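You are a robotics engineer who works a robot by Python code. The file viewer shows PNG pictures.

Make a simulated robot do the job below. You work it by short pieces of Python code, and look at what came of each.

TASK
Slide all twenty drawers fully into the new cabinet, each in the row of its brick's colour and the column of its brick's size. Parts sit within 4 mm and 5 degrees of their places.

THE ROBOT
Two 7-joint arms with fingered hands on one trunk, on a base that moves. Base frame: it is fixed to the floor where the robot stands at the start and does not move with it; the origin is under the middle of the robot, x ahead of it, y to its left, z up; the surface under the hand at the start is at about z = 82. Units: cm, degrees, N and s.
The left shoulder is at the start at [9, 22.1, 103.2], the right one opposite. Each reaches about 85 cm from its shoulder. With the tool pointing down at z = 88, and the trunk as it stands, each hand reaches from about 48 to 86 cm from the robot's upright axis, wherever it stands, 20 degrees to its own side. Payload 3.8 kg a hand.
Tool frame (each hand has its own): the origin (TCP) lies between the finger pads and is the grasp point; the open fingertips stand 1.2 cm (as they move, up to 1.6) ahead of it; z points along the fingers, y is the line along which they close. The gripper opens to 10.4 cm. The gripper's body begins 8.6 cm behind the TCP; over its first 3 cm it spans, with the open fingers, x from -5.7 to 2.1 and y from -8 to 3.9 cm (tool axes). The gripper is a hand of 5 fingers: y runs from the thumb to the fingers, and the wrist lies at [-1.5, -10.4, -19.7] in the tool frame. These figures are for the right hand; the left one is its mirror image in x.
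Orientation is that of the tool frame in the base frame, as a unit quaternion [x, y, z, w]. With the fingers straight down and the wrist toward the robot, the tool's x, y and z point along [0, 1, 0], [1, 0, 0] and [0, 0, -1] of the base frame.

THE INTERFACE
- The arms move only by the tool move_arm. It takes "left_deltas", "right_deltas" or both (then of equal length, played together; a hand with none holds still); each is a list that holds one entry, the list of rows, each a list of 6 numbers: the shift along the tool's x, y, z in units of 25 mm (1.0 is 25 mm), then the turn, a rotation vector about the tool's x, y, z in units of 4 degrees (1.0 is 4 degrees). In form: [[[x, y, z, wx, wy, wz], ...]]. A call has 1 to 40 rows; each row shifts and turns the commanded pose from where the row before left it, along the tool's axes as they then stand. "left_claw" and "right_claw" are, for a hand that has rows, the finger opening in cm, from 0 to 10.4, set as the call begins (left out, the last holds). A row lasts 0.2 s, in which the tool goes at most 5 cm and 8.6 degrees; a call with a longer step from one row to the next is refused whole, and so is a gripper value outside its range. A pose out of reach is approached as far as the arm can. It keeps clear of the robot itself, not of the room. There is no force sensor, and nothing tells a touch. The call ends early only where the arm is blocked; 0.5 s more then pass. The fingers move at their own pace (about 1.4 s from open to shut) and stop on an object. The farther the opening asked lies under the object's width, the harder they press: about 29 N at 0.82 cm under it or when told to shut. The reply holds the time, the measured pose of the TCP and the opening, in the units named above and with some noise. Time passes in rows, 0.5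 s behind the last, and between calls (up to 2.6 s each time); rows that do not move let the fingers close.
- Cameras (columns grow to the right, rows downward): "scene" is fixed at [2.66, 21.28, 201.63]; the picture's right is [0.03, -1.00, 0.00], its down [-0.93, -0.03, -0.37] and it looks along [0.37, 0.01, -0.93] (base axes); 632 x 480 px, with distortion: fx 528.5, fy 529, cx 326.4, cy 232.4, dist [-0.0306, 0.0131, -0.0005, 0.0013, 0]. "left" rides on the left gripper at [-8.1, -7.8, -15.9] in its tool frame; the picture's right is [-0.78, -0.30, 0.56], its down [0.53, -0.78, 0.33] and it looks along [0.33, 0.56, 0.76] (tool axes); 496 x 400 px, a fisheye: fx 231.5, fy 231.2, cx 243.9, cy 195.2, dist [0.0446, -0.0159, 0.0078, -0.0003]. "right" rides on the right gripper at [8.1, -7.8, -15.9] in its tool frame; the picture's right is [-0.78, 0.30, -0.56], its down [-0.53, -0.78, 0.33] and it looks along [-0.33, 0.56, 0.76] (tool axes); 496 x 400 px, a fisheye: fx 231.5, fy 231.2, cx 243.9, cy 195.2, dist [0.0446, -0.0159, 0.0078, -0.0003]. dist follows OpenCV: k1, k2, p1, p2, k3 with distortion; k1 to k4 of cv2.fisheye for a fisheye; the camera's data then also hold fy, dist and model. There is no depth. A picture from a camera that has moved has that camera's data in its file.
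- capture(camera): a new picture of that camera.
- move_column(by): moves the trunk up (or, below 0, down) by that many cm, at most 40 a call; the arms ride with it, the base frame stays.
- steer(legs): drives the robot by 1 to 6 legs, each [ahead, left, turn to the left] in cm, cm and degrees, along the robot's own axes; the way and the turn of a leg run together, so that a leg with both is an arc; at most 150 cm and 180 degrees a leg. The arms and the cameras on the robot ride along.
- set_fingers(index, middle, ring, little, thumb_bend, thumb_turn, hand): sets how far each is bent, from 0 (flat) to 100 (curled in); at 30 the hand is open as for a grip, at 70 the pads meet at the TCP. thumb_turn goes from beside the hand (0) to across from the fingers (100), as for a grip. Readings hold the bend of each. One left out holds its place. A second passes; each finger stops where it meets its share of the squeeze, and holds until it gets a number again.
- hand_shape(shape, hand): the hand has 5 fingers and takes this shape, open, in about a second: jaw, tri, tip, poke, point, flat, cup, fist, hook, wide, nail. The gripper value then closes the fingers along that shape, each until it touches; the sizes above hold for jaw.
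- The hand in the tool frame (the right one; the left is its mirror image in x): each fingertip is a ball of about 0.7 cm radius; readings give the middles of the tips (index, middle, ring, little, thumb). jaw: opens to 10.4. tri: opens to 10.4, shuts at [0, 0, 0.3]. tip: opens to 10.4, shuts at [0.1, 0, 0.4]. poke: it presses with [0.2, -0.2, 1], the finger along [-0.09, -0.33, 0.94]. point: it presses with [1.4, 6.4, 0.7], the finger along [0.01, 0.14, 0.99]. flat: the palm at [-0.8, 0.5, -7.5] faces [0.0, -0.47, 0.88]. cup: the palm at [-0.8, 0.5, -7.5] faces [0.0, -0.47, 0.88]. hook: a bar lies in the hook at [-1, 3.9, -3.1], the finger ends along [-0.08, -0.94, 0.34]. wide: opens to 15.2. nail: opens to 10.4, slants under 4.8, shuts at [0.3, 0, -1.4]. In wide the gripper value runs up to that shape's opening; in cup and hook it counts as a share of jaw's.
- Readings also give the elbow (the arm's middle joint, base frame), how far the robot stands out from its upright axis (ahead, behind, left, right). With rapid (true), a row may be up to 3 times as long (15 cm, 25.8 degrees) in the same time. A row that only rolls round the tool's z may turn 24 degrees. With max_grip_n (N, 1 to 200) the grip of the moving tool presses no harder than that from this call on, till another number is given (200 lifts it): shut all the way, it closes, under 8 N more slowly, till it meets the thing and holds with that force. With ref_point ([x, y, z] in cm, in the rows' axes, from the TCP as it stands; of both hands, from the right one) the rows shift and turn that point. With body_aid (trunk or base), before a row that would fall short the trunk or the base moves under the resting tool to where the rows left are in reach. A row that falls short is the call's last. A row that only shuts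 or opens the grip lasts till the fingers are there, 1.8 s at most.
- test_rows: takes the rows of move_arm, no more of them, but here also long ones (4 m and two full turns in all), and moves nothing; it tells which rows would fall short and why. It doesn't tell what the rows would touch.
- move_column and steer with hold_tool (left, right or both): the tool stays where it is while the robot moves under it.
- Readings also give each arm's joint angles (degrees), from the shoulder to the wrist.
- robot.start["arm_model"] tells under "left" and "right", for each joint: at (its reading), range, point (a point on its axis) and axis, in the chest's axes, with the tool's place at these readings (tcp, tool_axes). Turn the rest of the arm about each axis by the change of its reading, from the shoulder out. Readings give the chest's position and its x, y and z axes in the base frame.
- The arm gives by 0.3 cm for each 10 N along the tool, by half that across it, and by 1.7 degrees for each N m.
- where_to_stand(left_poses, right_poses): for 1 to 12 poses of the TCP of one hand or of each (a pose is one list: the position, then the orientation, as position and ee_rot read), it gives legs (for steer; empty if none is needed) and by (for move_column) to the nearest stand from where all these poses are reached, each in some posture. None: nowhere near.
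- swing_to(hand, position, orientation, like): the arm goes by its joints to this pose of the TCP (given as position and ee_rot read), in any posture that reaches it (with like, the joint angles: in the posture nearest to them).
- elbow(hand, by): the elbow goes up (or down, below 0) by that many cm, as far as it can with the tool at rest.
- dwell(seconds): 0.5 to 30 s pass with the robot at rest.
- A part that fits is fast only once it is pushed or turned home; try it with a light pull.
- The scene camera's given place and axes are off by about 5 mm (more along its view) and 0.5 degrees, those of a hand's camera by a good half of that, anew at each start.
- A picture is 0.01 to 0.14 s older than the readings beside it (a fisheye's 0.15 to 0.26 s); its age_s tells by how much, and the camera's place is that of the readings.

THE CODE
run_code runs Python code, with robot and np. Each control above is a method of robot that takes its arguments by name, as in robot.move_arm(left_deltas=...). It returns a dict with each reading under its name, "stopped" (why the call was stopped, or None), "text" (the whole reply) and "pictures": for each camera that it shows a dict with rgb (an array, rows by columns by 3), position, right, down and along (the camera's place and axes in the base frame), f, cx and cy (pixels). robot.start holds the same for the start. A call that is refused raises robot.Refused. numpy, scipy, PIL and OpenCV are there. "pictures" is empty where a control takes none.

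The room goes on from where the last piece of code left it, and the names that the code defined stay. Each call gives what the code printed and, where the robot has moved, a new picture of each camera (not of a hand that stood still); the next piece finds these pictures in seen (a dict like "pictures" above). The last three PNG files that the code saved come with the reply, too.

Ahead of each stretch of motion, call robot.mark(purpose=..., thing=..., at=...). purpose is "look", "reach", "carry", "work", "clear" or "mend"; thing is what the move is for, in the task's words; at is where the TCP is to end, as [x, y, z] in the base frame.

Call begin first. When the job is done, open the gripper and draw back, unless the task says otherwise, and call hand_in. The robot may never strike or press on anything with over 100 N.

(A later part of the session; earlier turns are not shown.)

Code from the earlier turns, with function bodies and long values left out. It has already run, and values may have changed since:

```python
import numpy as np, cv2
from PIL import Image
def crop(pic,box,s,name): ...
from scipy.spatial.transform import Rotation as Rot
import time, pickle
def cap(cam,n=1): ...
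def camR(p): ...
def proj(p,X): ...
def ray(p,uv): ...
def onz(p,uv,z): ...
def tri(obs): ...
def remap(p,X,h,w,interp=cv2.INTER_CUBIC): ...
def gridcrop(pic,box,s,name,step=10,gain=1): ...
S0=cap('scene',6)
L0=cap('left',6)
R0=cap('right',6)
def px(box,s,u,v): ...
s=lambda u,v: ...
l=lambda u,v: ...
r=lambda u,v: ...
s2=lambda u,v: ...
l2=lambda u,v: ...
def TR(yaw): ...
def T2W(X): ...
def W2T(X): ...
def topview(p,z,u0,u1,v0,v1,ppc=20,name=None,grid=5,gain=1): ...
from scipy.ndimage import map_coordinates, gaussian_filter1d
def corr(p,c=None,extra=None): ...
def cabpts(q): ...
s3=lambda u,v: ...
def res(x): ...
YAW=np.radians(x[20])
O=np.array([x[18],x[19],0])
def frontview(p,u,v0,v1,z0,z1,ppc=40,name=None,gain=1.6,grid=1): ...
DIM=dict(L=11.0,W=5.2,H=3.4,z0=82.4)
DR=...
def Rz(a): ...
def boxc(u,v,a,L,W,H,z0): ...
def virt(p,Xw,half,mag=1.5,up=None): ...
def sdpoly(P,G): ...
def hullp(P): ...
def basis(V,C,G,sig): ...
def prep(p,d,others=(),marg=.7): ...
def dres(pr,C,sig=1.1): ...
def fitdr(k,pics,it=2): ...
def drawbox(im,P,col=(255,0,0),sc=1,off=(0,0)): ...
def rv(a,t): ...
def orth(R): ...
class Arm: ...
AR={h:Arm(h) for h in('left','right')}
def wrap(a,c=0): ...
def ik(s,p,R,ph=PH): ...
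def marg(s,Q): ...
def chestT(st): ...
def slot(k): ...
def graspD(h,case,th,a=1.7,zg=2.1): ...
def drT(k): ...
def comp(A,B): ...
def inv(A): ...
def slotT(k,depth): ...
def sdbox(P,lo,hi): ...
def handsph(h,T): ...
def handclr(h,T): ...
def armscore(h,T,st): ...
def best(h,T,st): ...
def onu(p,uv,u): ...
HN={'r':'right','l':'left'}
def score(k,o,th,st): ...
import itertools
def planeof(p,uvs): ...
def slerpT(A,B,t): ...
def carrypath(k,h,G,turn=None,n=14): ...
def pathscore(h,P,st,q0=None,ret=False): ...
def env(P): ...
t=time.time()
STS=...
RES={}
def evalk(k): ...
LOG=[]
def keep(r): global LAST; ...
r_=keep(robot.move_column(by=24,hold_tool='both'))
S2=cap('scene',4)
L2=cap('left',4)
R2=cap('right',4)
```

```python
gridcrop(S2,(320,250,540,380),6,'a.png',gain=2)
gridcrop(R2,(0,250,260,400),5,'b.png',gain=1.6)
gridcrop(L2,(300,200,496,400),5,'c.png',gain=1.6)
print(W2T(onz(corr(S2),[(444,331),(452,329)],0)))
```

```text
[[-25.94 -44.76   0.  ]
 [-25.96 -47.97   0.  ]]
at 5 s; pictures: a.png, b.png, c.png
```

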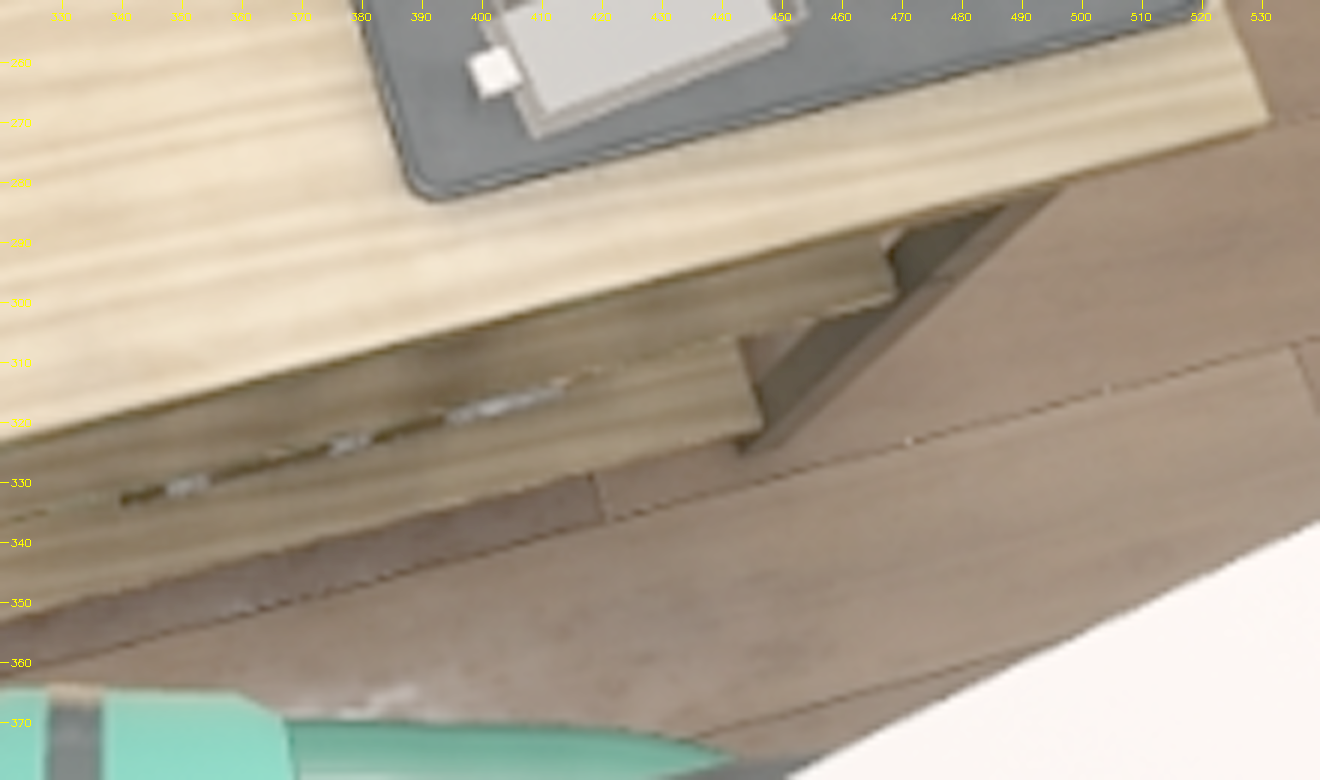

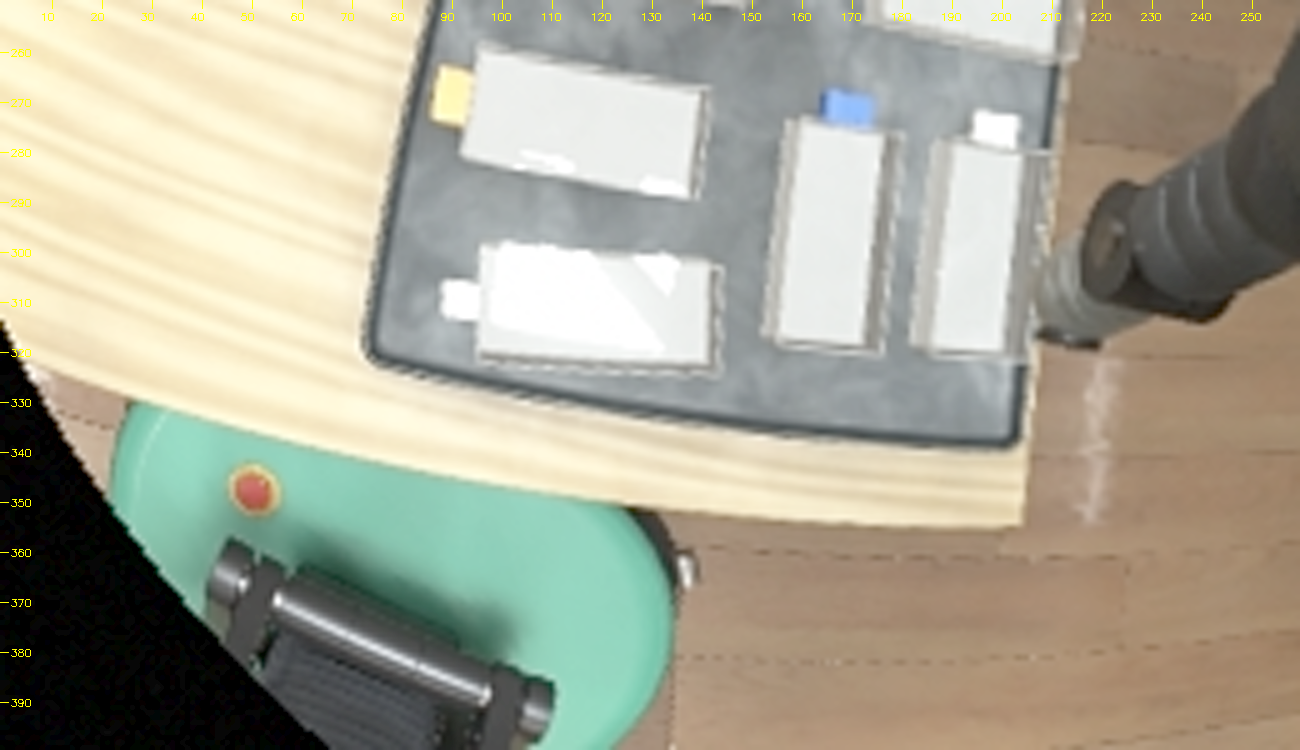

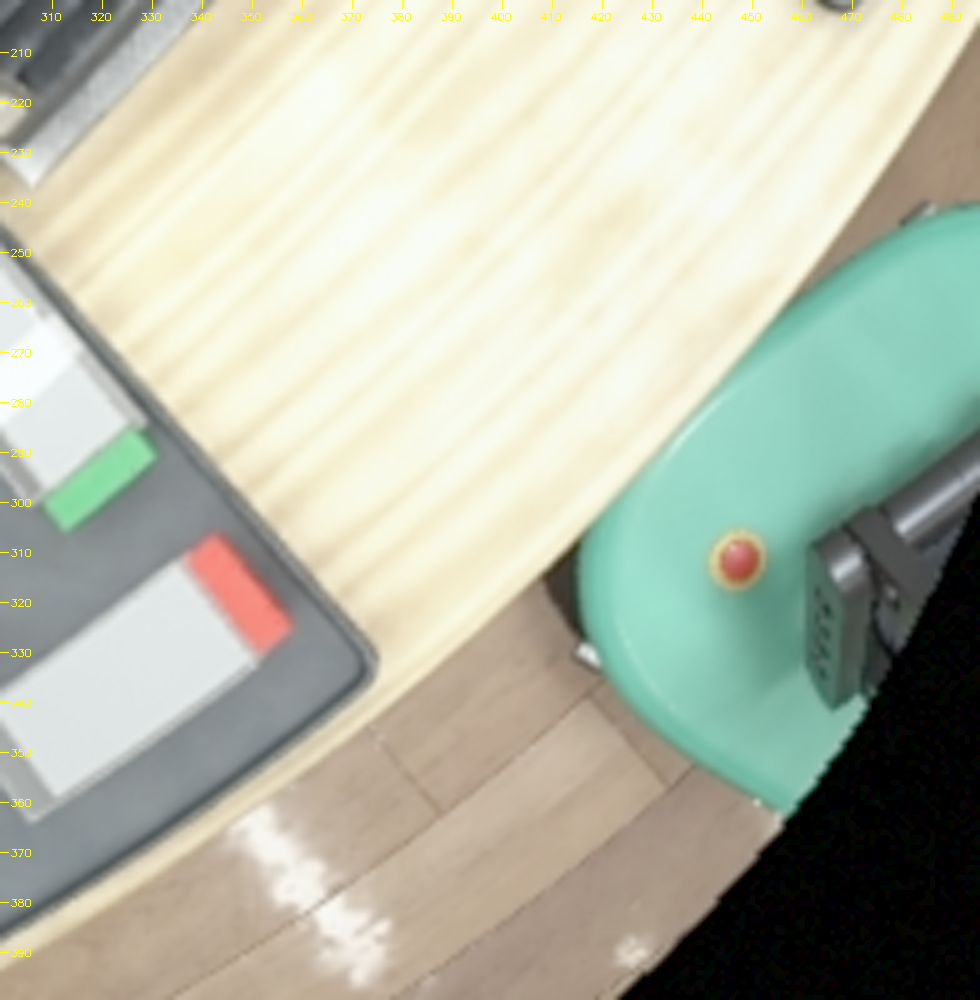

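```python
print(onz(corr(L2),[(409,315),(417,331)],8),onz(corr(R2),[(137,363),(130,352)],8))
CHS=np.array([[0,5.15,104.28,16.41],[24,-2.22,129.29,1.4]])
def chestT(st):
    ub,vb,psi,dz=st; R=Rz(psi); x_,z_,pt=[np.interp(dz,CHS[:,0],CHS[:,i]) for i in (1,2,3)]
    return np.array([ub,vb,0])+R@np.array([x_,0,z_]),R@rv([0,1,0],np.radians(pt))
def ubof(psi): return np.interp(abs(psi),[0,15,30,45,60],[-52.5,-55,-58,-60,-61.5])
for k in ('L3','L4','L5'):
    a=fitdr(k,[corr(S2)]); print(k,np.array(a[0][:3]),round(a[1],2)); DR[k]=a[0]
t=time.time()
STS=[(ubof(psi),vb,psi,dz) for vb in range(-60,21,10) for psi in (-45,-30,-15,0,15,30,45) for dz in (0,12,24)]
RES={}
for k in DR:
    if k[0]!='R': continue
    evalk(k)
    for kk,sc in RES.items():
        if kk[0]==k and sc.max()>10:
            i=np.argsort(-sc)[:4]; print(*kk,(sc>12).sum(),' '.join('%d/%d/%d:%d'%(*STS[j][1:],sc[j]) for j in i))
print(time.time()-t)
```

```text
[[12.07 27.86  8.  ]
 [ 3.01 27.56  8.  ]] [[ 14.6  -29.32   8.  ]
 [ 19.14 -23.51   8.  ]]
L3 [-12.37  32.77 -22.29] 3.34
L4 [-13.53  39.06 179.35] 2.39
L5 [-17.59  45.56 180.21] 1.24
R1 rA -83 14 10/15/24:18 -10/45/24:18 0/30/24:17 10/0/24:17
R1 rB -83 11 20/-15/24:27 10/-15/24:23 20/-30/0:19 -20/30/24:17
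R1 rB 277 0 -20/30/24:11 20/-15/12:10 20/45/24:9 -20/45/24:9
R1 lA -83 41 -60/-15/24:29 -60/-30/24:25 -40/15/24:25 -30/15/24:24
R1 lA 277 3 -60/-30/12:16 -60/-15/12:13 -50/-30/24:13 -50/-45/24:11
R1 lB -83 44 -20/0/24:42 -30/-15/24:38 -30/-30/24:36 -20/-15/24:36
R2 rB -87 38 20/-15/24:35 10/-15/24:32 -10/0/24:27 -30/30/24:27
R2 rB 273 5 -20/45/24:15 -10/15/24:14 -20/30/24:12 20/45/24:12
R2 lA -87 52 -50/15/24:37 -60/15/12:36 -60/0/24:36 -60/-30/24:34
R2 lA 273 3 -50/-45/24:16 -50/-30/24:14 -50/-15/24:12 -50/-30/12:11
R3 rA -269 8 10/15/24:17 0/30/24:16 10/30/24:16 0/45/24:15
R3 rB 91 10 -30/45/12:22 -30/30/12:22 -40/45/0:18 -20/30/12:17
R3 lA 91 8 -50/-45/12:22 -60/-45/12:22 -60/-30/12:21 -60/-45/0:20
R3 lA -269 3 -50/-45/12:17 -40/-45/12:16 -50/-30/12:14 -40/-30/12:11
R3 lB 91 12 -30/0/24:25 -30/-15/24:20 -40/-15/24:19 -40/15/0:19
R3 lB -269 14 -40/-30/12:18 -30/-15/24:17 -30/-30/24:17 -20/-30/24:17
R5 rA -271 2 -20/45/24:15 -10/45/12:14 0/15/12:11 -20/45/12:9
R5 lB 89 9 -50/-45/24:23 -60/0/0:21 -60/0/12:21 -60/-15/12:18
R5 lB -271 5 -50/-45/12:23 -50/-45/24:18 -40/-45/24:17 -60/-30/12:16
R6 rA -270 1 0/15/24:13 -10/45/12:10 -10/30/24:10 0/30/24:9
R6 lA 90 0 -60/-45/0:10 -60/-30/0:6 -50/-45/0:5 -50/-15/0:0
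R6 lB 90 14 -50/15/12:26 -50/0/24:26 -50/15/0:24 -60/-15/24:22
R6 lB -270 6 -30/-30/24:14 -40/-30/24:13 -60/-30/12:12 -50/-30/12:12
R7 rB -180 0 -40/45/12:11 -40/45/0:9 -30/30/12:8 -20/15/0:8
R7 lA -180 2 -60/-45/0:15 -60/-30/0:12 -60/-15/0:10 -50/-45/0:6
R7 lB -180 1 -50/-45/12:15 -60/-30/12:10 -50/-30/0:7 -40/-45/0:6
R8 rA -91 0 0/45/12:11 -10/45/24:9 -20/45/24:7 -10/15/12:7
R8 rB -91 38 -30/30/24:29 20/-15/12:29 -20/15/24:28 20/-15/0:26
R8 rB 269 9 10/0/24:14 20/45/24:14 10/15/24:13 0/0/24:13
R8 lA -91 34 -50/15/24:36 -50/30/0:31 -60/0/24:30 -60/15/12:29
R8 lA 269 5 -60/-15/12:13 -50/-45/12:12 -50/-30/12:12 -50/-15/12:12
R8 lB -91 14 -40/-15/12:22 -30/-15/0:19 -40/-15/0:17 -50/-30/12:16
R9 rA -178 8 -10/45/24:16 0/30/24:16 -10/30/24:15 -20/45/24:14
R9 rB -178 28 0/0/24:20 20/-15/12:19 20/0/24:18 -10/0/24:18
R9 rB 182 23 20/45/24:17 -10/15/24:17 10/15/24:17 -10/30/24:17
R9 lA -178 28 -60/-15/24:35 -60/-30/24:31 -60/0/12:27 -50/0/24:26
R9 lA 182 14 -60/-30/12:18 -50/-45/12:18 -60/-15/12:17 -40/-45/24:16
R9 lB -178 9 -30/-45/24:18 -40/-15/24:16 -30/-30/24:16 -50/-30/12:16
R9 lB 182 2 -40/0/24:12 -40/-15/24:12 -40/-30/24:9 -30/-30/24:7
R10 rA -180 6 -10/30/24:18 0/0/12:13 -10/15/12:13 -10/45/24:13
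R10 rB -180 22 0/0/24:23 10/0/24:22 10/-15/12:19 -10/0/24:19
R10 rB 180 19 0/45/24:22 10/45/24:20 -10/45/24:19 0/15/24:19
R10 lA -180 29 -60/-15/24:39 -60/-30/24:34 -50/-30/24:28 -50/-15/24:28
R10 lA 180 8 -60/-45/12:22 -50/-45/12:19 -60/-30/12:17 -60/-15/12:15
R10 lB -180 4 -40/-30/24:15 -30/-45/24:13 -50/0/12:13 -40/-45/24:12
R10 lB 180 0 -30/-45/24:10 -40/-45/24:10 -40/-30/24:7 -50/0/12:5
46.97530746459961
at 5 s; pictures: none, as the robot has not moved
```

```python
DR['L3']=[-8.7,31.3,3,'red',4]; DR['L4']=[-13.56,39.14,179.9,'yellow',4]
STS=[(ubof(psi),vb,psi,24) for vb in range(-62,-34,4) for psi in (-16,-8,0,8,16)]
J=[('R1','A',None),('R2','A',None),('R8','A',None),('R9','A',-178),('R10','A',-180),('R6','B',None),('R3','B',None),('R5','B',None)]
M=np.array([[pathscore('left',carrypath(k,'left',graspD('left',c,25 if c=='A' else 20),tn),st) for k,c,tn in J] for st in STS])
for i in np.argsort(-M[:,:7].min(1))[:10]: print(np.array(STS[i]),M[i].round())
st=(-52.5,-50,0,24)
for k,c,tn in (J[0],J[1],J[4],J[5]): print(k,pathscore('left',carrypath(k,'left',graspD('left',c,25),tn),st,ret=True)[1].round()[[0,4,8,12,-2,-1]],sep='\n')
topview(corr(R2),0,-110,40,-220,20,5,'a.png',grid=20);topview(corr(S2),0,-110,40,-160,160,4,'b.png',grid=20);topview(corr(L2),0,-110,40,-20,220,5,'c.png',grid=20);
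```

```text
[-52.5 -38.    0.   24. ] [ 11.  11.  14.  15.  12.  18.  17. -99.]
[-55.2 -42.  -16.   24. ] [  9.   9.  10.  14.  21.  16.  10. -99.]
[-53.83 -38.    -8.    24.  ] [  9.   8.  11.  13.  20.  17.  24. -99.]
[-55.2 -38.  -16.   24. ] [  7.   6.   8.  11.  18.  14.  22. -99.]
[-53.83 -42.    -8.    24.  ] [ 11.  11.  12.  16.  22.  18. -50. -99.]
[-55.2 -62.  -16.   24. ] [ 22.  36.  29.  33.  37.  12. -99. -99.]
[-52.5 -62.    0.   24. ] [ 11.  40.  33.  19.  26. -99. -99. -99.]
[-53.83 -62.    -8.    24.  ] [ 19.  38.  31.  28.  33.   6. -99. -99.]
[-53.83 -58.     8.    24.  ] [-50.  40.  36. -99. -99. -99. -99. -99.]
[-55.2 -58.   16.   24. ] [-99.  28.  24. -99. -99. -99. -99. -99.]
R1
[[-38.  49.   6. 117.  50. -31.  28.]
 [-44.  48.  19. 122.  37. -37.  53.]
 [-30.  30.  23. 116.  22. -51.  60.]
 [-10.  17.  29. 104.   1. -62.  67.]
 [  5.  25.  20.  86.  -8. -65.  83.]
 [ 21.  24.  15.  69. -13. -62.  83.]]
R2
[[-13.  46.  -2. 100.  63. -41.  10.]
 [-18.  32.  19. 116.  43. -58.  29.]
 [ -9.  14.  29. 122.  18. -74.  40.]
 [ -2.  18.  28. 121.   1. -86.  64.]
 [ 11.  24.  21. 109.  -9. -92.  76.]
 [ 27.  17.  19.  93. -19. -87.  71.]]
R10
[[ 46.  15. -49.  50.  85. -86. -64.]
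 [ 18.  38. -22.  89.  81. -72. -29.]
 [-15.  32.  12. 109.  53. -56.  11.]
 [-12.  11.  26. 111.   5. -60.  52.]
 [  5.  13.  22.  94. -17. -68.  80.]
 [ 16.  25.   7.  77. -12. -68.  92.]]
R6
[[  51.   14.  -68.   58.    7.  -68.   46.]
 [  18.   23.  -25.  103.    2.  -72.   -0.]
 [  -2.   28.    6.  120.   38.  -73.  -47.]
 [  -2.   38.   24.  111.   74.  -87.  -83.]
 [  13.   53.    9.   89.   91.  -89.  -99.]
 [  35.   48.   -6.   71.   85.  -90. -103.]]
at 5 s; pictures: a.png, b.png, c.png
```

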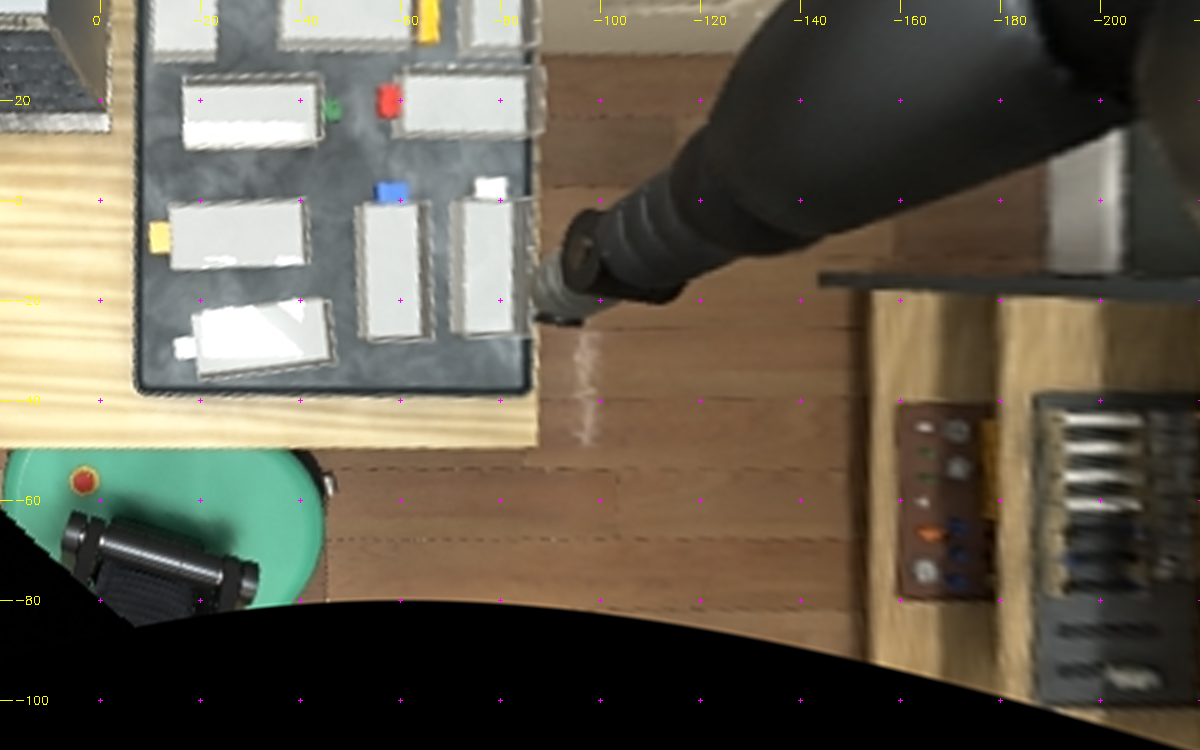

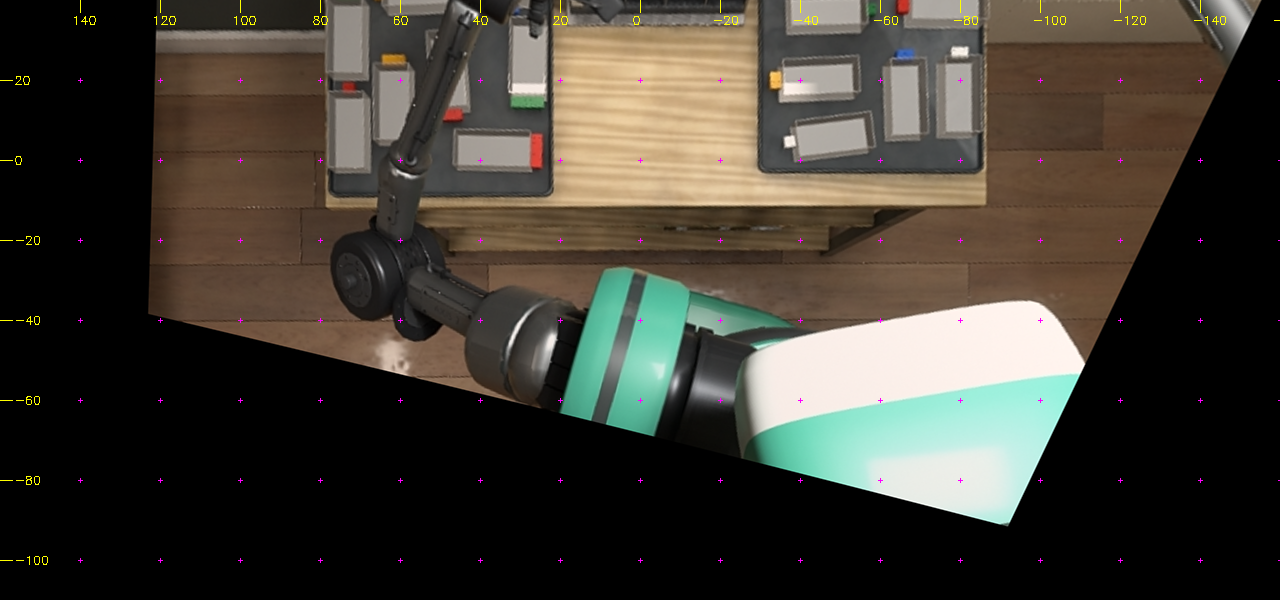

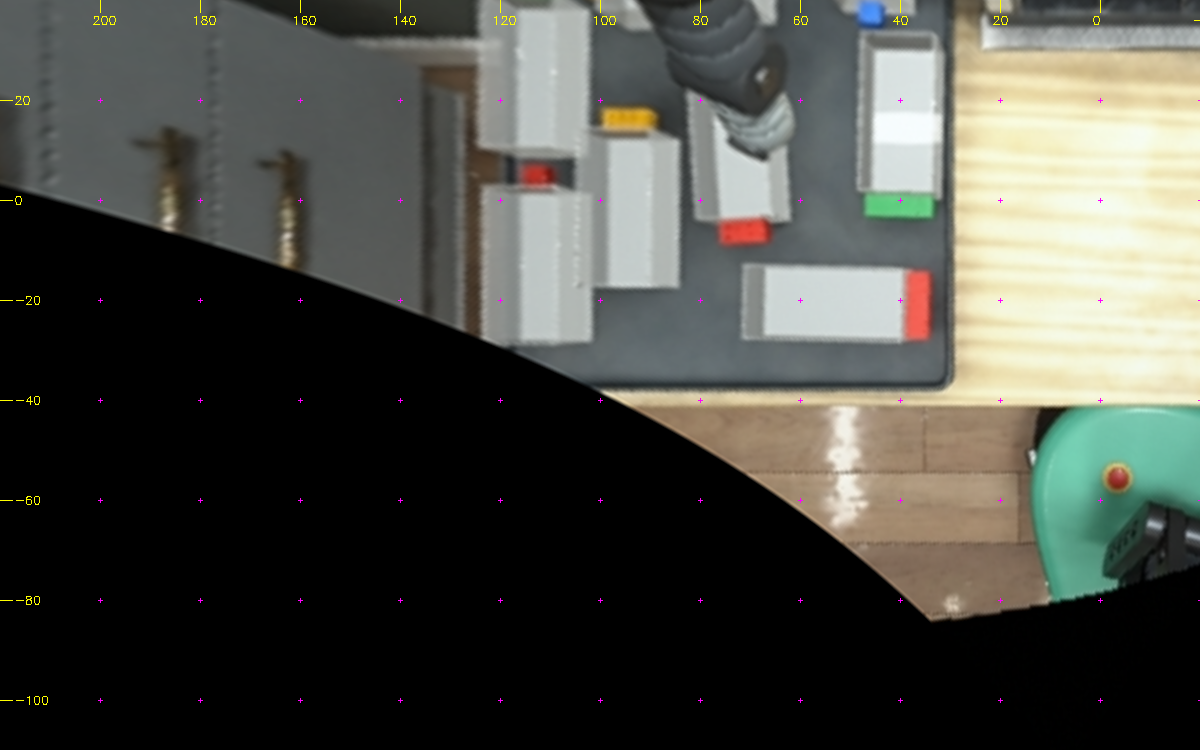

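```python
def flowcheck(A,B,z=83.5):
    a=topview(corr(A),z,-24,22,-46,-14,6,grid=0).mean(2).astype(np.float32); b=topview(corr(B),z,-24,22,-46,-14,6,grid=0).mean(2).astype(np.float32)
    W=np.eye(2,3,dtype=np.float32); _,W=cv2.findTransformECC(a,b,W,cv2.MOTION_TRANSLATION); return W[:,2]/6
print('R0-R2 shift (-v,-u)',flowcheck(R0,R2),'L0-L2',flowcheck(L0,L2),'S',flowcheck(S0,S2))
MNT={}
for h,sg in (('right',1),('left',-1)):
    Rm=orth(np.array([[-.7765,.2972*sg,-.5556*sg],[-.5345*sg,-.7775,.3313],[-.3335*sg,.5545,.7625]]).T); MNT[h]=(np.array([8.1*sg,-7.77,-15.9]),Rm)
def toolW(p): return comp((np.asarray(p['position']),orth(camR(p).T)),inv(MNT[p['cam']]))
def WT(): return (O.copy(),TR(YAW))
def toolT(p): return comp(inv(WT()),toolW(p))
def now(h): return toolT(dict(robot.capture(camera=h)['pictures'][h],cam=h))
def readT(h,r=None):
    r=r or LAST; return comp(inv(WT()),(np.array(r[h+'_position']),Rot.from_quat(r[h+'_ee_rot']).as_matrix()))
def diff(A,B): return np.r_[B[0]-A[0],np.degrees(Rot.from_matrix(B[1]@A[1].T).as_rotvec())]
for h in AR: print(h,diff(now(h),readT(h)))
def standnow():
    x_,y_,hd=LAST['robot x, y, heading']; return (*W2T([x_,y_,0])[:2],hd-np.degrees(YAW),LAST['trunk travel left (down, up)'][0]*-1-12.5)
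def rows_of(T0,P):
    out=[];A=T0
    for B in P:
        d=A[1].T@(B[0]-A[0]); w=np.degrees(Rot.from_matrix(A[1].T@B[1]).as_rotvec()); out.append([*(d/2.5),*(w/4)]); A=B
    return [[round(float(x),5) for x in r] for r in out]
def dense(W,n=60):
    P=[W[0]]
    for A,B in zip(W[:-1],W[1:]): P+=[slerpT(A,B,t) for t in np.linspace(0,1,n+1)[1:]]
    return P
def smooth(P,k):
    if k<1: return P
    X=np.array([p[0] for p in P]);Q=Rot.from_matrix(np.array([p[1] for p in P])).as_quat()
    for i in range(1,len(Q)):
        if Q[i]@Q[i-1]<0: Q[i]*=-1
    Z=np.c_[X,Q]; n=len(Z); Zp=np.vstack([2*Z[0]-Z[:0:-1],Z,2*Z[-1]-Z[-2::-1]]); Zs=gaussian_filter1d(Zp,k,axis=0)[n-1:2*n-1]
    return [(z[:3],Rot.from_quat(z[3:]).as_matrix()) for z in Zs]
def timing(P,v=4.0,w=7.5,acc=1.0,vend=None):
    """resample dense path to rows, easing in and out"""
    X=np.array([p[0] for p in P]);R_=Rot.from_matrix(np.array([p[1] for p in P]))
    ds=np.maximum(np.linalg.norm(np.diff(X,axis=0),axis=1)/v,np.degrees((R_[:-1].inv()*R_[1:]).magnitude())/w)+1e-9
    S=np.r_[0,np.cumsum(ds)];L=S[-1]
    for n in range(1,200):
        i=np.arange(n); st=np.minimum(1,np.minimum((i+1)*.34*acc,(n-i)*(vend or .28)*acc))
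        if st.sum()>=L: break
    ss=np.cumsum(st)/st.sum()*L; out=[]
    for s_ in ss:
        j=min(max(np.searchsorted(S,s_)-1,0),len(P)-2); out.append(slerpT(P[j],P[j+1],min(1,(s_-S[j])/ds[j])))
    return out
def through(W,r=2.0,**kw):
    """waypoints -> rows' poses, corners rounded by about r cm"""
    P=[W[0]]
    for A,B in zip(W[:-1],W[1:]):
        d=diff(A,B); n=max(2,int(max(np.linalg.norm(d[:3]),np.linalg.norm(d[3:])*.5)/.2)); P+=[slerpT(A,B,t) for t in np.linspace(0,1,n+1)[1:]]
    return timing(smooth(P,min(r/.2/1.5,len(P)/6)) if len(W)>2 else P,**kw)
def test(h,P,T0=None):
    T0=T0 or now(h); rows=rows_of(T0,P)
    if len(rows)>40: rows=rows_of(T0,[P[int(round(i))] for i in np.linspace(0,len(P)-1,40)])
    return robot.test_rows(**{h+'_deltas':[rows]})['text'].split('\n')[0]
def go(h,P,claw=None,T0=None,hold=0,**kw):
    T0=T0 or now(h); rows=rows_of(T0,P)+[[0]*6]*hold
    for i in range(0,len(rows),40):
        a={h+'_deltas':[rows[i:i+40]]}
        if claw is not None: a[h+'_claw']=claw
        r=keep(robot.move_arm(**a,**kw))
        if r['stopped']: print('STOPPED',r['stopped'],r['text'][:400]); break
    T=now(h); print('%s t=%.1f rows=%d err'%(h,r['time_s'],len(rows)),diff(P[-1],T) if P else '','w',r[h+'_width'],'q',np.round(r[h+'_joint angles']).astype(int))
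    return r
def mark(p,thing,T): robot.mark(purpose=p,thing=thing,at=[round(float(x),1) for x in T2W(T[0])])
def nm(k): return '%s 2x%d drawer'%tuple(DR[k][3:])
st=standnow(); print(st)
Rb=Rz(st[2]); T0=now('right')
park=(np.array([st[0],st[1],0])+Rb@[33,-40,103],Rb@Rz(15)@np.array([[0,1,0],[1,0,0],[0,0,-1.]]))
P=through([T0,park]); print(len(P),test('right',P),park[0],pathscore('right',[T0]+P,st,q0=np.array(LAST['right_joint angles']),ret=True))
```

```text
R0-R2 shift (-v,-u) [-0.06  0.  ] L0-L2 [ 0.07 -0.1 ] S [ 0. -0.]
left [ 0.27  0.05  0.1  -0.04  0.11  0.01]
right [ 0.14 -0.02 -0.19 -0.   -0.03  0.02]
(np.float64(-59.601992130659966), np.float64(-12.032588611218744), np.float64(-15.886605870270479), 24.0)
15 every row is in reach [-38.81 -59.54 103.  ] (np.float64(6.188519380347878), array([[ 114.83,   23.49,  -93.42,   85.08, -101.79,   80.35, -116.94],
       [ 114.92,   26.13,  -94.04,   88.41, -101.88,   79.7 , -116.47],
       [ 115.23,   31.3 ,  -95.44,   94.63, -102.1 ,   78.26, -115.85],
       [ 109.74,   39.06,  -90.59,  102.82, -106.38,   80.1 , -116.79],
       [ 110.09,   46.59,  -92.93,  110.06, -106.67,   77.45, -117.51],
       [  93.02,   53.39,  -76.02,  116.43, -113.59,   83.38, -122.48],
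       [  70.83,   56.57,  -53.99,  121.94, -119.82,   88.94, -129.58],
       [  47.52,   54.84,  -30.51,  126.58, -125.52,   93.94, -138.69],
       [  38.29,   64.77,  -24.74,  130.28, -121.18,   85.82, -140.61],
       [  26.13,   78.98,  -18.06,  132.96, -115.09,   72.39, -141.54],
       [  11.76,  108.11,  -15.94,  134.55, -105.17,   43.3 , -138.1 ],
       [   5.76,  129.54,  -23.76,  134.99, -100.47,   18.38, -137.32],
       [   6.05,  133.33,  -32.63,  134.27,  -96.  ,    9.18, -146.6 ],
       [  -0.84,  140.79,  -37.18,  132.79, -106.34,   -4.22, -136.92],
       [   0.04,  139.04,  -41.38,  131.37, -115.77,   -6.21, -131.78],
       [   0.52,  138.13,  -43.42,  130.54, -119.53,   -7.21, -130.11]]))
at 5 s; pictures: scene
```

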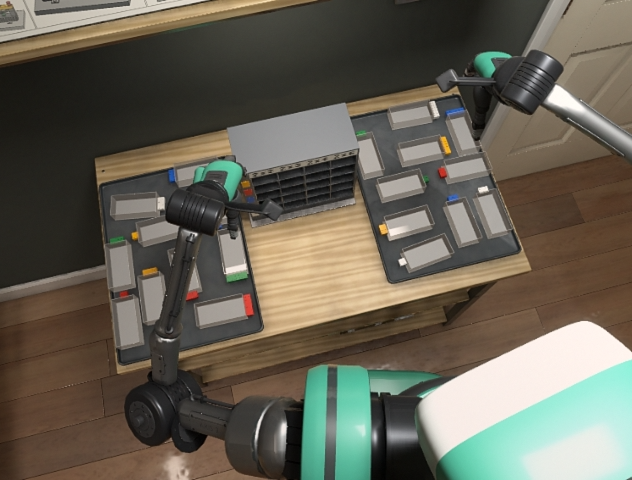

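```python
DOWN=np.array([[0,1,0],[1,0,0],[0,0,-1.]])
def parkT(h,st,x_=38,y_=38,z_=97,yaw=0,pit=20):
    sg=1 if h=='left' else -1; Rb=Rz(st[2])
    return (np.array([st[0],st[1],0])+Rb@[x_,y_*sg,z_],Rb@Rz(-sg*yaw)@rv([0,1,0],-np.radians(pit))@DOWN)
for a in [(38,38,97,0,20),(38,45,97,0,20),(38,45,97,-20,20),(36,45,97,-30,0),(40,40,98,0,40),(36,50,97,-40,20)]:
    pk=parkT('right',st,*a);P=through([T0,pk]); sc,qs=pathscore('right',[T0]+P,st,q0=np.array(LAST['right_joint angles']),ret=True)
    print(a,len(P),test('right',P),pk[0],round(sc),qs[-1].round(),min(handclr('right',T) for T in P))
```

```text
(38, 38, 97, 0, 20) 15 every row is in reach [-33.46 -58.98  97.  ] 6 [ -46.   44.   29.  131. -146.   35. -160.] 9.524080195382023
(38, 45, 97, 0, 20) 16 every row is in reach [-35.37 -65.72  97.  ] 10 [ 104.  117. -130.  121. -147.   15. -139.] 9.499118314843296
(38, 45, 97, -20, 20) 16 every row is in reach [-35.37 -65.72  97.  ] 2 [ -35.   30.   30.  129. -160.   48. -155.] 9.505832480353527
(36, 45, 97, -30, 0) 17 every row is in reach [-37.3  -65.17  97.  ] 12 [ -28.   43.   28.  126. -151.   75. -142.] 9.464550113456095
(40, 40, 98, 0, 40) 15 every row is in reach [-32.08 -61.45  98.  ] 1 [ -47.   38.   26.  124. -162.    7. -153.] 9.511100844553281
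(36, 50, 97, -40, 20) 18 right hand would fall short: row 15, 16, 17, 18 (row 15: joint 5 at its end (1 is at the shoulder); short by 3.5 cm and 3.0 degrees; another posture of the arm reaches the last pose; with body_aid the robot looks for a place from which the rows are in reach) [-38.66 -69.98  97.  ] -50 [-15.   2.  36. 128.   2. -59.  11.] 9.459471397604572
at 5 s; pictures: scene
```

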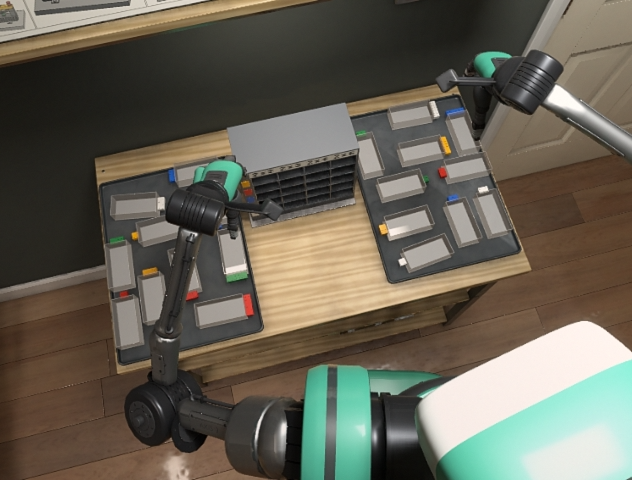

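```python
def fkT(h,q,st):
    p,R,E,W,_=AR[h].fk(q); C=chestT(st); return comp(C,(p,R)),C[1]@E+C[0],C[1]@W+C[0]
def handclr(h,T):
    P,r=handsph(h,T); c=np.minimum.reduce([sdbox(P,[0,-11.9,80],[11.6,13.5,107.2]),30-P[...,0],sdbox(P,[5.5,-90,138],[30,90,200])]); return (c-r).min()
q0=np.array(LAST['right_joint angles'])
for qp in ([-22,22,0,112,30,-45,20],):
    qp=np.array(qp); T,E,W=fkT('right',qp,st); print(comp(inv((np.array([st[0],st[1],0]),Rz(st[2]))),T))
    for t in np.linspace(0,1,11):
        T_,E,W=fkT('right',q0+(qp-q0)*t,st); print(round(t,1),T_[0],E,round(handclr('right',T_),1),np.linalg.norm(np.cross(T_[0]-T0[0],(T[0]-T0[0])/np.linalg.norm(T[0]-T0[0]))).round(1))
```

```text
(array([ 37.97, -22.15,  81.28]), array([[ 0.13,  0.99,  0.07],
       [ 0.91, -0.15,  0.38],
       [ 0.39,  0.01, -0.92]]))
0.0 [ -6.43 -29.07 125.72] [-39.91 -49.15 136.  ] 8.9 0.6
0.1 [ -8.86 -17.85 121.92] [-39.19 -49.46 130.25] 13.5 12.2
0.2 [-11.52 -10.37 124.12] [-39.64 -49.48 124.46] 13.1 19.4
0.3 [-11.76  -8.84 129.17] [-41.26 -49.22 118.87] 11.2 20.2
0.4 [ -9.04 -13.28 132.62] [-43.99 -48.7  113.74] 14.6 14.8
0.5 [ -5.05 -21.72 131.08] [-47.72 -47.93 109.29] 15.8 5.8
0.6 [ -2.49 -31.19 123.67] [-52.3  -46.95 105.72] 17.0 5.3
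0.7 [ -3.57 -39.02 112.06] [-57.53 -45.82 103.23] 22.3 11.2
0.8 [ -9.02 -43.67  99.32] [-63.18 -44.59 101.93] 28.5 12.2
0.9 [-18.08 -44.98  88.41] [-69.   -43.32 101.91] 35.3 8.0
1.0 [-29.15 -43.73  81.28] [-74.71 -42.1  103.19] 42.0 0.0
at 5 s; pictures: none, as the robot has not moved
```

```python
def iksol(h,T,st,branch=1):
    sc,Q,E=armscore(h,T,st); sc=np.where(Q[...,5]<0,sc,-99); return sc,Q,E
for a in [(38,42,102,-20,0),(36,45,102,-30,10)]:
    pk=parkT('right',st,*a); sc,Q,E=iksol('right',pk,st)
    for b in range(4):
        for i in np.where(sc[b]>12)[0][::2]:
            qp=Q[b,i]; Ts=[fkT('right',q0+(qp-q0)*t,st)[0] for t in np.linspace(0,1,21)]; d=pk[0]-T0[0]; d/=np.linalg.norm(d)
            print(a,qp.round(),round(sc[b,i]),'clr',round(min(handclr('right',T) for T in Ts[2:]),1),'zmin',round(min(T[0][2] for T in Ts),1),'dev',round(max(np.linalg.norm(np.cross(T[0]-T0[0],d)) for T in Ts),1))
```

```text
(38, 42, 102, -20, 0) [   9.   -0.   36.  129.    5. -100.  -15.] 13 clr 9.4 zmin 102.0 dev 37.1
(38, 42, 102, -20, 0) [  3.   9.  32. 129.  13. -98.  -4.] 15 clr 9.8 zmin 102.0 dev 32.8
(38, 42, 102, -20, 0) [ -3.  19.  30. 129.  20. -95.   5.] 15 clr 10.3 zmin 102.0 dev 29.2
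(38, 42, 102, -20, 0) [ -9.  29.  28. 129.  27. -91.  15.] 15 clr 10.8 zmin 102.0 dev 26.4
(38, 42, 102, -20, 0) [-15.  39.  27. 129.  33. -86.  24.] 15 clr 10.5 zmin 102.0 dev 24.1
(38, 42, 102, -20, 0) [-22.  49.  28. 129.  38. -80.  32.] 15 clr 10.5 zmin 102.0 dev 22.3
(38, 42, 102, -20, 0) [-32.  58.  32. 129.  43. -73.  40.] 15 clr 11.5 zmin 102.0 dev 21.1
(38, 42, 102, -20, 0) [-46.  68.  41. 129.  46. -66.  48.] 15 clr 12.6 zmin 102.0 dev 20.2
(38, 42, 102, -20, 0) [ 122.  108. -130.  129.   48.  -62.   52.] 15 clr 10.8 zmin 102.0 dev 22.7
(38, 42, 102, -20, 0) [ 84. 104. -98. 129.  50. -54.  60.] 15 clr 11.9 zmin 102.0 dev 16.1
(38, 42, 102, -20, 0) [ 40. 106. -59. 129.  51. -46.  68.] 15 clr 12.3 zmin 102.0 dev 13.2
(38, 42, 102, -20, 0) [ 15. 114. -39. 129.  50. -39.  78.] 15 clr 12.0 zmin 102.0 dev 12.0
(38, 42, 102, -20, 0) [  1. 123. -31. 129.  46. -31.  90.] 15 clr 11.6 zmin 102.0 dev 10.7
(38, 42, 102, -20, 0) [ -8. 133. -28. 129.  37. -24. 107.] 14 clr 11.5 zmin 102.0 dev 9.2
at 5 s; pictures: none, as the robot has not moved
```

```python
out=[]
for a in itertools.product((36,40),(30,36,42,48),(100,106),(-40,-20,0,20),(0,20,40)):
    pk=parkT('right',st,*a); sc,Q,E=iksol('right',pk,st)
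    for b in range(4):
        for i in np.where((sc[b]>10)&(Q[b,:,1]<55)&(Q[b,:,0]<40))[0][::2]:
            qp=Q[b,i]; Ts=[fkT('right',q0+(qp-q0)*t,st)[0] for t in np.linspace(0,1,11)]; d=pk[0]-T0[0]; d/=np.linalg.norm(d)
            out.append((round(max(np.linalg.norm(np.cross(T[0]-T0[0],d)) for T in Ts),1),a,qp.round().tolist(),round(sc[b,i]),round(min(handclr('right',T) for T in Ts[1:]),1)))
out.sort()
for o in out[:12]: print(o)
```

```text
(np.float64(10.1), (40, 48, 100, -40, 40), [-41.0, 54.0, 14.0, 128.0, -31.0, -61.0, 92.0], 16, np.float64(12.0))
(np.float64(11.0), (40, 48, 100, -20, 40), [-54.0, 49.0, 30.0, 124.0, -32.0, -29.0, 91.0], 12, np.float64(11.3))
(np.float64(11.2), (40, 48, 100, -40, 40), [-37.0, 43.0, 15.0, 128.0, -32.0, -56.0, 82.0], 16, np.float64(12.3))
(np.float64(11.3), (40, 48, 106, -20, 40), [-55.0, 46.0, 40.0, 132.0, -8.0, -30.0, 69.0], 11, np.float64(12.7))
(np.float64(11.4), (36, 48, 100, -40, 40), [-55.0, 53.0, 22.0, 133.0, -35.0, -61.0, 98.0], 11, np.float64(12.1))
(np.float64(11.8), (40, 42, 100, -20, 40), [-53.0, 54.0, 21.0, 131.0, -36.0, -41.0, 94.0], 13, np.float64(11.9))
(np.float64(11.9), (40, 42, 100, -40, 40), [-32.0, 49.0, 2.0, 132.0, -37.0, -69.0, 87.0], 12, np.float64(12.5))
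(np.float64(12.2), (40, 48, 100, -20, 40), [-47.0, 40.0, 29.0, 124.0, -20.0, -24.0, 71.0], 19, np.float64(12.1))
(np.float64(12.3), (40, 42, 100, 0, 40), [-55.0, 47.0, 32.0, 124.0, -27.0, -6.0, 81.0], 11, np.float64(11.3))
(np.float64(12.5), (40, 48, 100, -40, 40), [-33.0, 32.0, 17.0, 128.0, -32.0, -51.0, 71.0], 16, np.float64(12.3))
(np.float64(12.6), (36, 48, 100, -40, 40), [-49.0, 42.0, 21.0, 133.0, -35.0, -55.0, 87.0], 11, np.float64(12.7))
(np.float64(12.8), (40, 42, 100, -20, 20), [-41.0, 50.0, 27.0, 132.0, 14.0, -51.0, 52.0], 12, np.float64(12.8))
at 5 s; pictures: none, as the robot has not moved
```

```python
def swing(h,T,like):
    Tw=comp(WT(),T); r=keep(robot.swing_to(hand=h,position=[float(x) for x in Tw[0]],orientation=[float(x) for x in Rot.from_matrix(Tw[1]).as_quat()],like=[float(x) for x in like]))
    print(r['stopped'],'t',r['time_s'],'err',diff(T,now(h)),'q',np.round(r[h+'_joint angles']).astype(int)); return r
pk=parkT('right',st,39,45,100,-20,30); sc,Q,E=iksol('right',pk,st)
i=np.unravel_index(np.abs(Q-np.array([-38,38,25,128,-5,-38,58])).sum(-1).argmin(),Q.shape[:2]); print(Q[i],sc[i])
mark('clear','drawers on the right tray',pk)
r_=swing('right',pk,Q[i]); print(r_['text'])
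R3=cap('right',3)
```

```text
[-47.6   42.68  30.59 131.     0.8  -36.54  55.43] 12.998724620049074
None t 10.0 err [-0.13 -0.    0.05 -0.33 -0.14  0.2 ] q [-47  44  29 130   0 -37  56]
time_s: 10.0
left_position: [40.99, 38.72, 115.65]
left_ee_rot: [0.707, 0.707, 0.0, 0.0]
left_width: 10.37
left_shape: jaw
left_bend: [30.0, 30.0, 30.0, 30.0, 30.0, 97.0]
left_fingertips: [[-0.72, 5.79, 0.27], [1.08, 5.93, 0.43], [2.81, 5.99, 0.06], [4.3, 5.77, -1.96], [-0.01, -5.88, 0.16]]
left_joint angles: [6.9, 56.2, 23.5, 124.1, 59.7, -96.0, 16.6]
left_elbow: [5.99, 47.04, 114.51]
right_position: [39.49, -44.78, 99.96]
right_ee_rot: [0.79, 0.555, 0.148, 0.213]
right_width: 10.2
right_shape: tri
right_bend: [31.0, 30.0, 95.0, 96.0, 30.0, 97.0]
right_fingertips: [[0.79, 5.79, 0.31], [-0.97, 5.92, 0.42], [-2.54, -0.69, -5.48], [-3.71, -0.89, -6.07], [0.02, -5.97, 0.17]]
right_joint angles: [-46.7, 43.5, 29.4, 130.4, -0.3, -36.8, 56.4]
right_elbow: [-11.21, -43.3, 113.73]
trunk travel left (down, up): [-36.5, 9.1]
robot x, y, heading: [0.3, 0.19, 0.1]
stands out: [48.4, 31.6, 54.5, 50.5]
chest position: [-2.29, 0.06, 129.45]
chest axes: [[0.9997, 0.0, -0.0236], [0.0, 1.0, 0.0], [0.0236, 0.0, 0.9997]]
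at 10 s; pictures: scene, right
```

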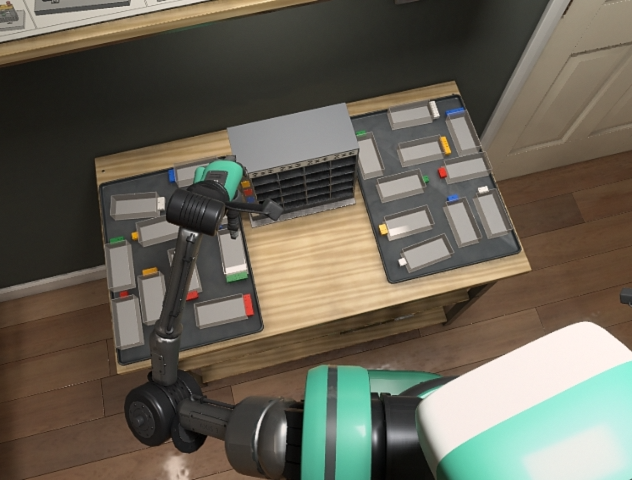

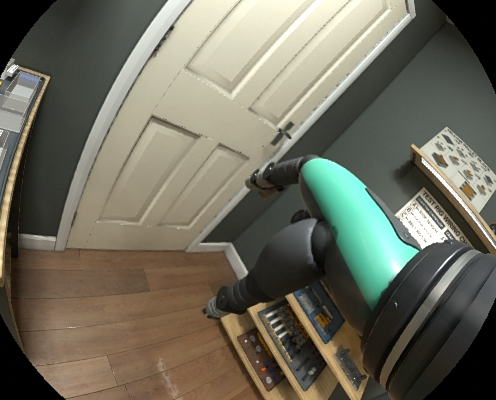

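```python
def leg(st,tg):
    d=np.array([tg[0]-st[0],tg[1]-st[1],0]); tn=tg[2]-st[2]; a=Rz(st[2]+tn/2).T@d/np.sinc(np.radians(tn)/2/np.pi); return [round(float(a[0]),2),round(float(a[1]),2),round(float(tn),2)]
def drive(tg,purpose,thing,h='left',**kw):
    st=standnow(); T=now(h); B=lambda s:(np.array([s[0],s[1],0]),Rz(s[2]))
    mark(purpose,thing,T if kw.get('hold_tool') else comp(B(tg),comp(inv(B(st)),T)))
    lg=leg(st,tg); r=keep(robot.steer(legs=[lg],**kw)); print(lg,r['stopped'],'t',r['time_s'],np.array(standnow())); return r
r_=drive((-53.5,-52,0),'reach',nm('R2'))
print(r_['text'])
S3=cap('scene',6);L3=cap('left',6)
print(toolT(L3),diff(toolT(L3),readT('left')))
```

```text
[11.6, -38.87, 15.89] None t 13.0 [-54.06 -52.19  -0.29  24.  ]
time_s: 13.0
left_position: [45.62, 10.9, 115.62]
left_ee_rot: [0.605, 0.796, 0.0, -0.001]
left_width: 10.37
left_shape: jaw
left_bend: [30.0, 30.0, 30.0, 30.0, 30.0, 97.0]
left_fingertips: [[-0.72, 5.79, 0.27], [1.08, 5.93, 0.43], [2.81, 5.99, 0.06], [4.3, 5.77, -1.96], [-0.01, -5.88, 0.16]]
left_joint angles: [6.9, 56.2, 23.5, 124.1, 59.7, -96.0, 16.6]
left_elbow: [9.8, 9.84, 114.34]
right_position: [66.51, -69.77, 99.84]
right_ee_rot: [0.708, 0.657, 0.177, 0.188]
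right_width: 10.2
right_shape: tri
right_bend: [31.0, 30.0, 95.0, 96.0, 30.0, 97.0]
right_fingertips: [[0.79, 5.79, 0.31], [-0.97, 5.92, 0.42], [-2.54, -0.69, -5.48], [-3.71, -0.89, -6.07], [0.02, -5.97, 0.17]]
right_joint angles: [-46.8, 43.5, 29.5, 130.4, 0.1, -36.6, 56.4]
right_elbow: [16.9, -81.72, 114.08]
trunk travel left (down, up): [-36.5, 9.2]
robot x, y, heading: [16.69, -36.89, 15.7]
stands out: [48.5, 36.8, 54.3, 50.6]
chest position: [14.44, -37.81, 129.34]
chest axes: [[0.9631, 0.268, -0.0241], [-0.2681, 0.9634, 0.0013], [0.0236, 0.0052, 0.9997]]
(array([-13.09, -14.24, 115.63]), array([[ 0.01,  1.  ,  0.  ],
       [ 1.  , -0.01,  0.  ],
       [ 0.  ,  0.  , -1.  ]])) [ 0.01  0.02 -0.01 -0.    0.1   0.01]
at 13 s; pictures: scene, right, left
```

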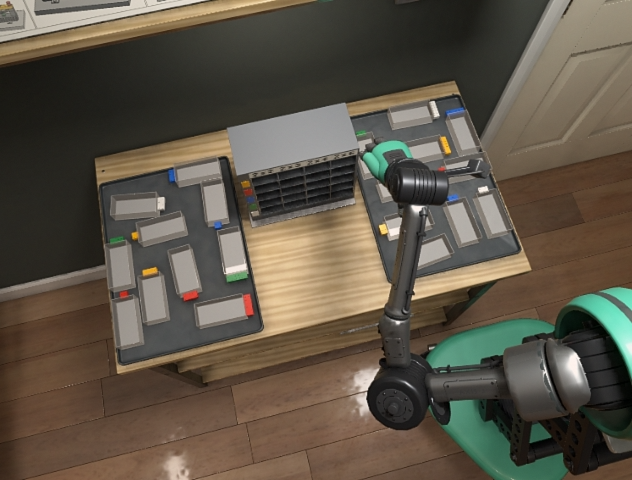

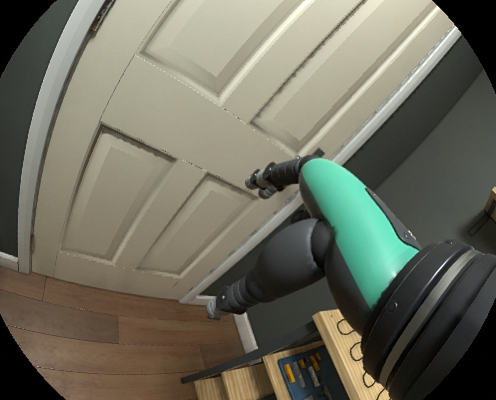

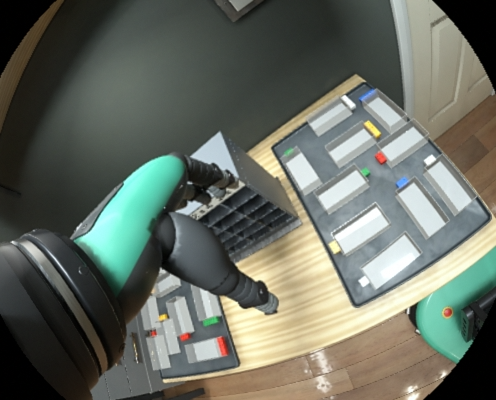

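```python
for k in DR:
    if k[0]=='L':
        a=fitdr(k,[corr(S3)],3); print(k,np.array(a[0][:3]),round(a[1],2),np.array(a[0][:3])-DR[k][:3]); DR[k]=a[0]
for k in DR:
    if k[0]=='R':
        a=fitdr(k,[corr(L3)],3); print(k,np.array(a[0][:3]),round(a[1],2),np.array(a[0][:3])-DR[k][:3])
im=gridcrop(S3,(90,140,280,375),5,None)
for k,d in DR.items(): drawbox(im,proj(corr(S3),T2W(boxc(*d[:3],**DIM))),sc=5,off=(90,140))
Image.fromarray(im).save('a.png')
im=gridcrop(L3,(260,60,496,320),5,None)
for k,d in DR.items(): drawbox(im,proj(corr(L3),T2W(boxc(*d[:3],**DIM))),sc=5,off=(260,60))
Image.fromarray(im).save('b.png')
gridcrop(L3,(180,120,320,280),7,'c.png',gain=1.7);
```

```text
L1 [-20.21  24.58  88.87] 0.91 [-0.    0.   -0.02]
L2 [-6.91 19.48 -0.97] 1.73 [-0.02 -0.05  0.2 ]
L3 [-8.77 31.11  3.93] 0.82 [-0.07 -0.19  0.93]
L4 [-13.55  39.05 179.98] 1.04 [ 0.01 -0.09  0.08]
L5 [-17.59  45.55 180.28] 1.28 [ 0.   -0.01  0.06]
L6 [ -3.93  45.78 179.53] 1.61 [-0.01 -0.01  0.08]
L7 [  2.96  34.91 -87.62] 1.0 [-0.24  0.11 -0.62]
L8 [10.53 40.42 81.18] 1.13 [ 0.    0.   -0.03]
L9 [ 16.3   24.12 -91.17] 1.26 [-0.03  0.01  0.11]
L10 [ 6.88 21.4  -2.62] 0.98 [-0.06 -0.02  0.04]
R1 [-18.29 -24.78 -83.22] 1.13 [-0.07 -0.   -0.22]
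R2 [ -9.77 -22.79 -87.75] 1.47 [ 0.05 -0.01 -0.5 ]
R3 [  0.12 -23.93  91.21] 0.84 [ 0.02 -0.02 -0.17]
R4 [ 10.2  -18.45 180.33] 1.16 [-0.02 -0.09 -0.97]
R5 [ 19.27 -32.52  88.21] 1.51 [-0.04  0.01 -0.36]
R6 [  8.22 -31.81  89.65] 0.79 [-0.03 -0.02 -0.03]
R7 [ 10.62 -43.88 180.13] 1.55 [-0.06 -0.    0.24]
R8 [  0.86 -41.37 -90.72] 1.1 [-0.05 -0.01 -0.1 ]
R9 [-12.84 -35.5  181.74] 0.8 [-0.07 -0.02  0.14]
R10 [-12.49 -43.32 180.48] 1.25 [-0.09 -0.06  0.06]
at 13 s; pictures: a.png, b.png, c.png
```

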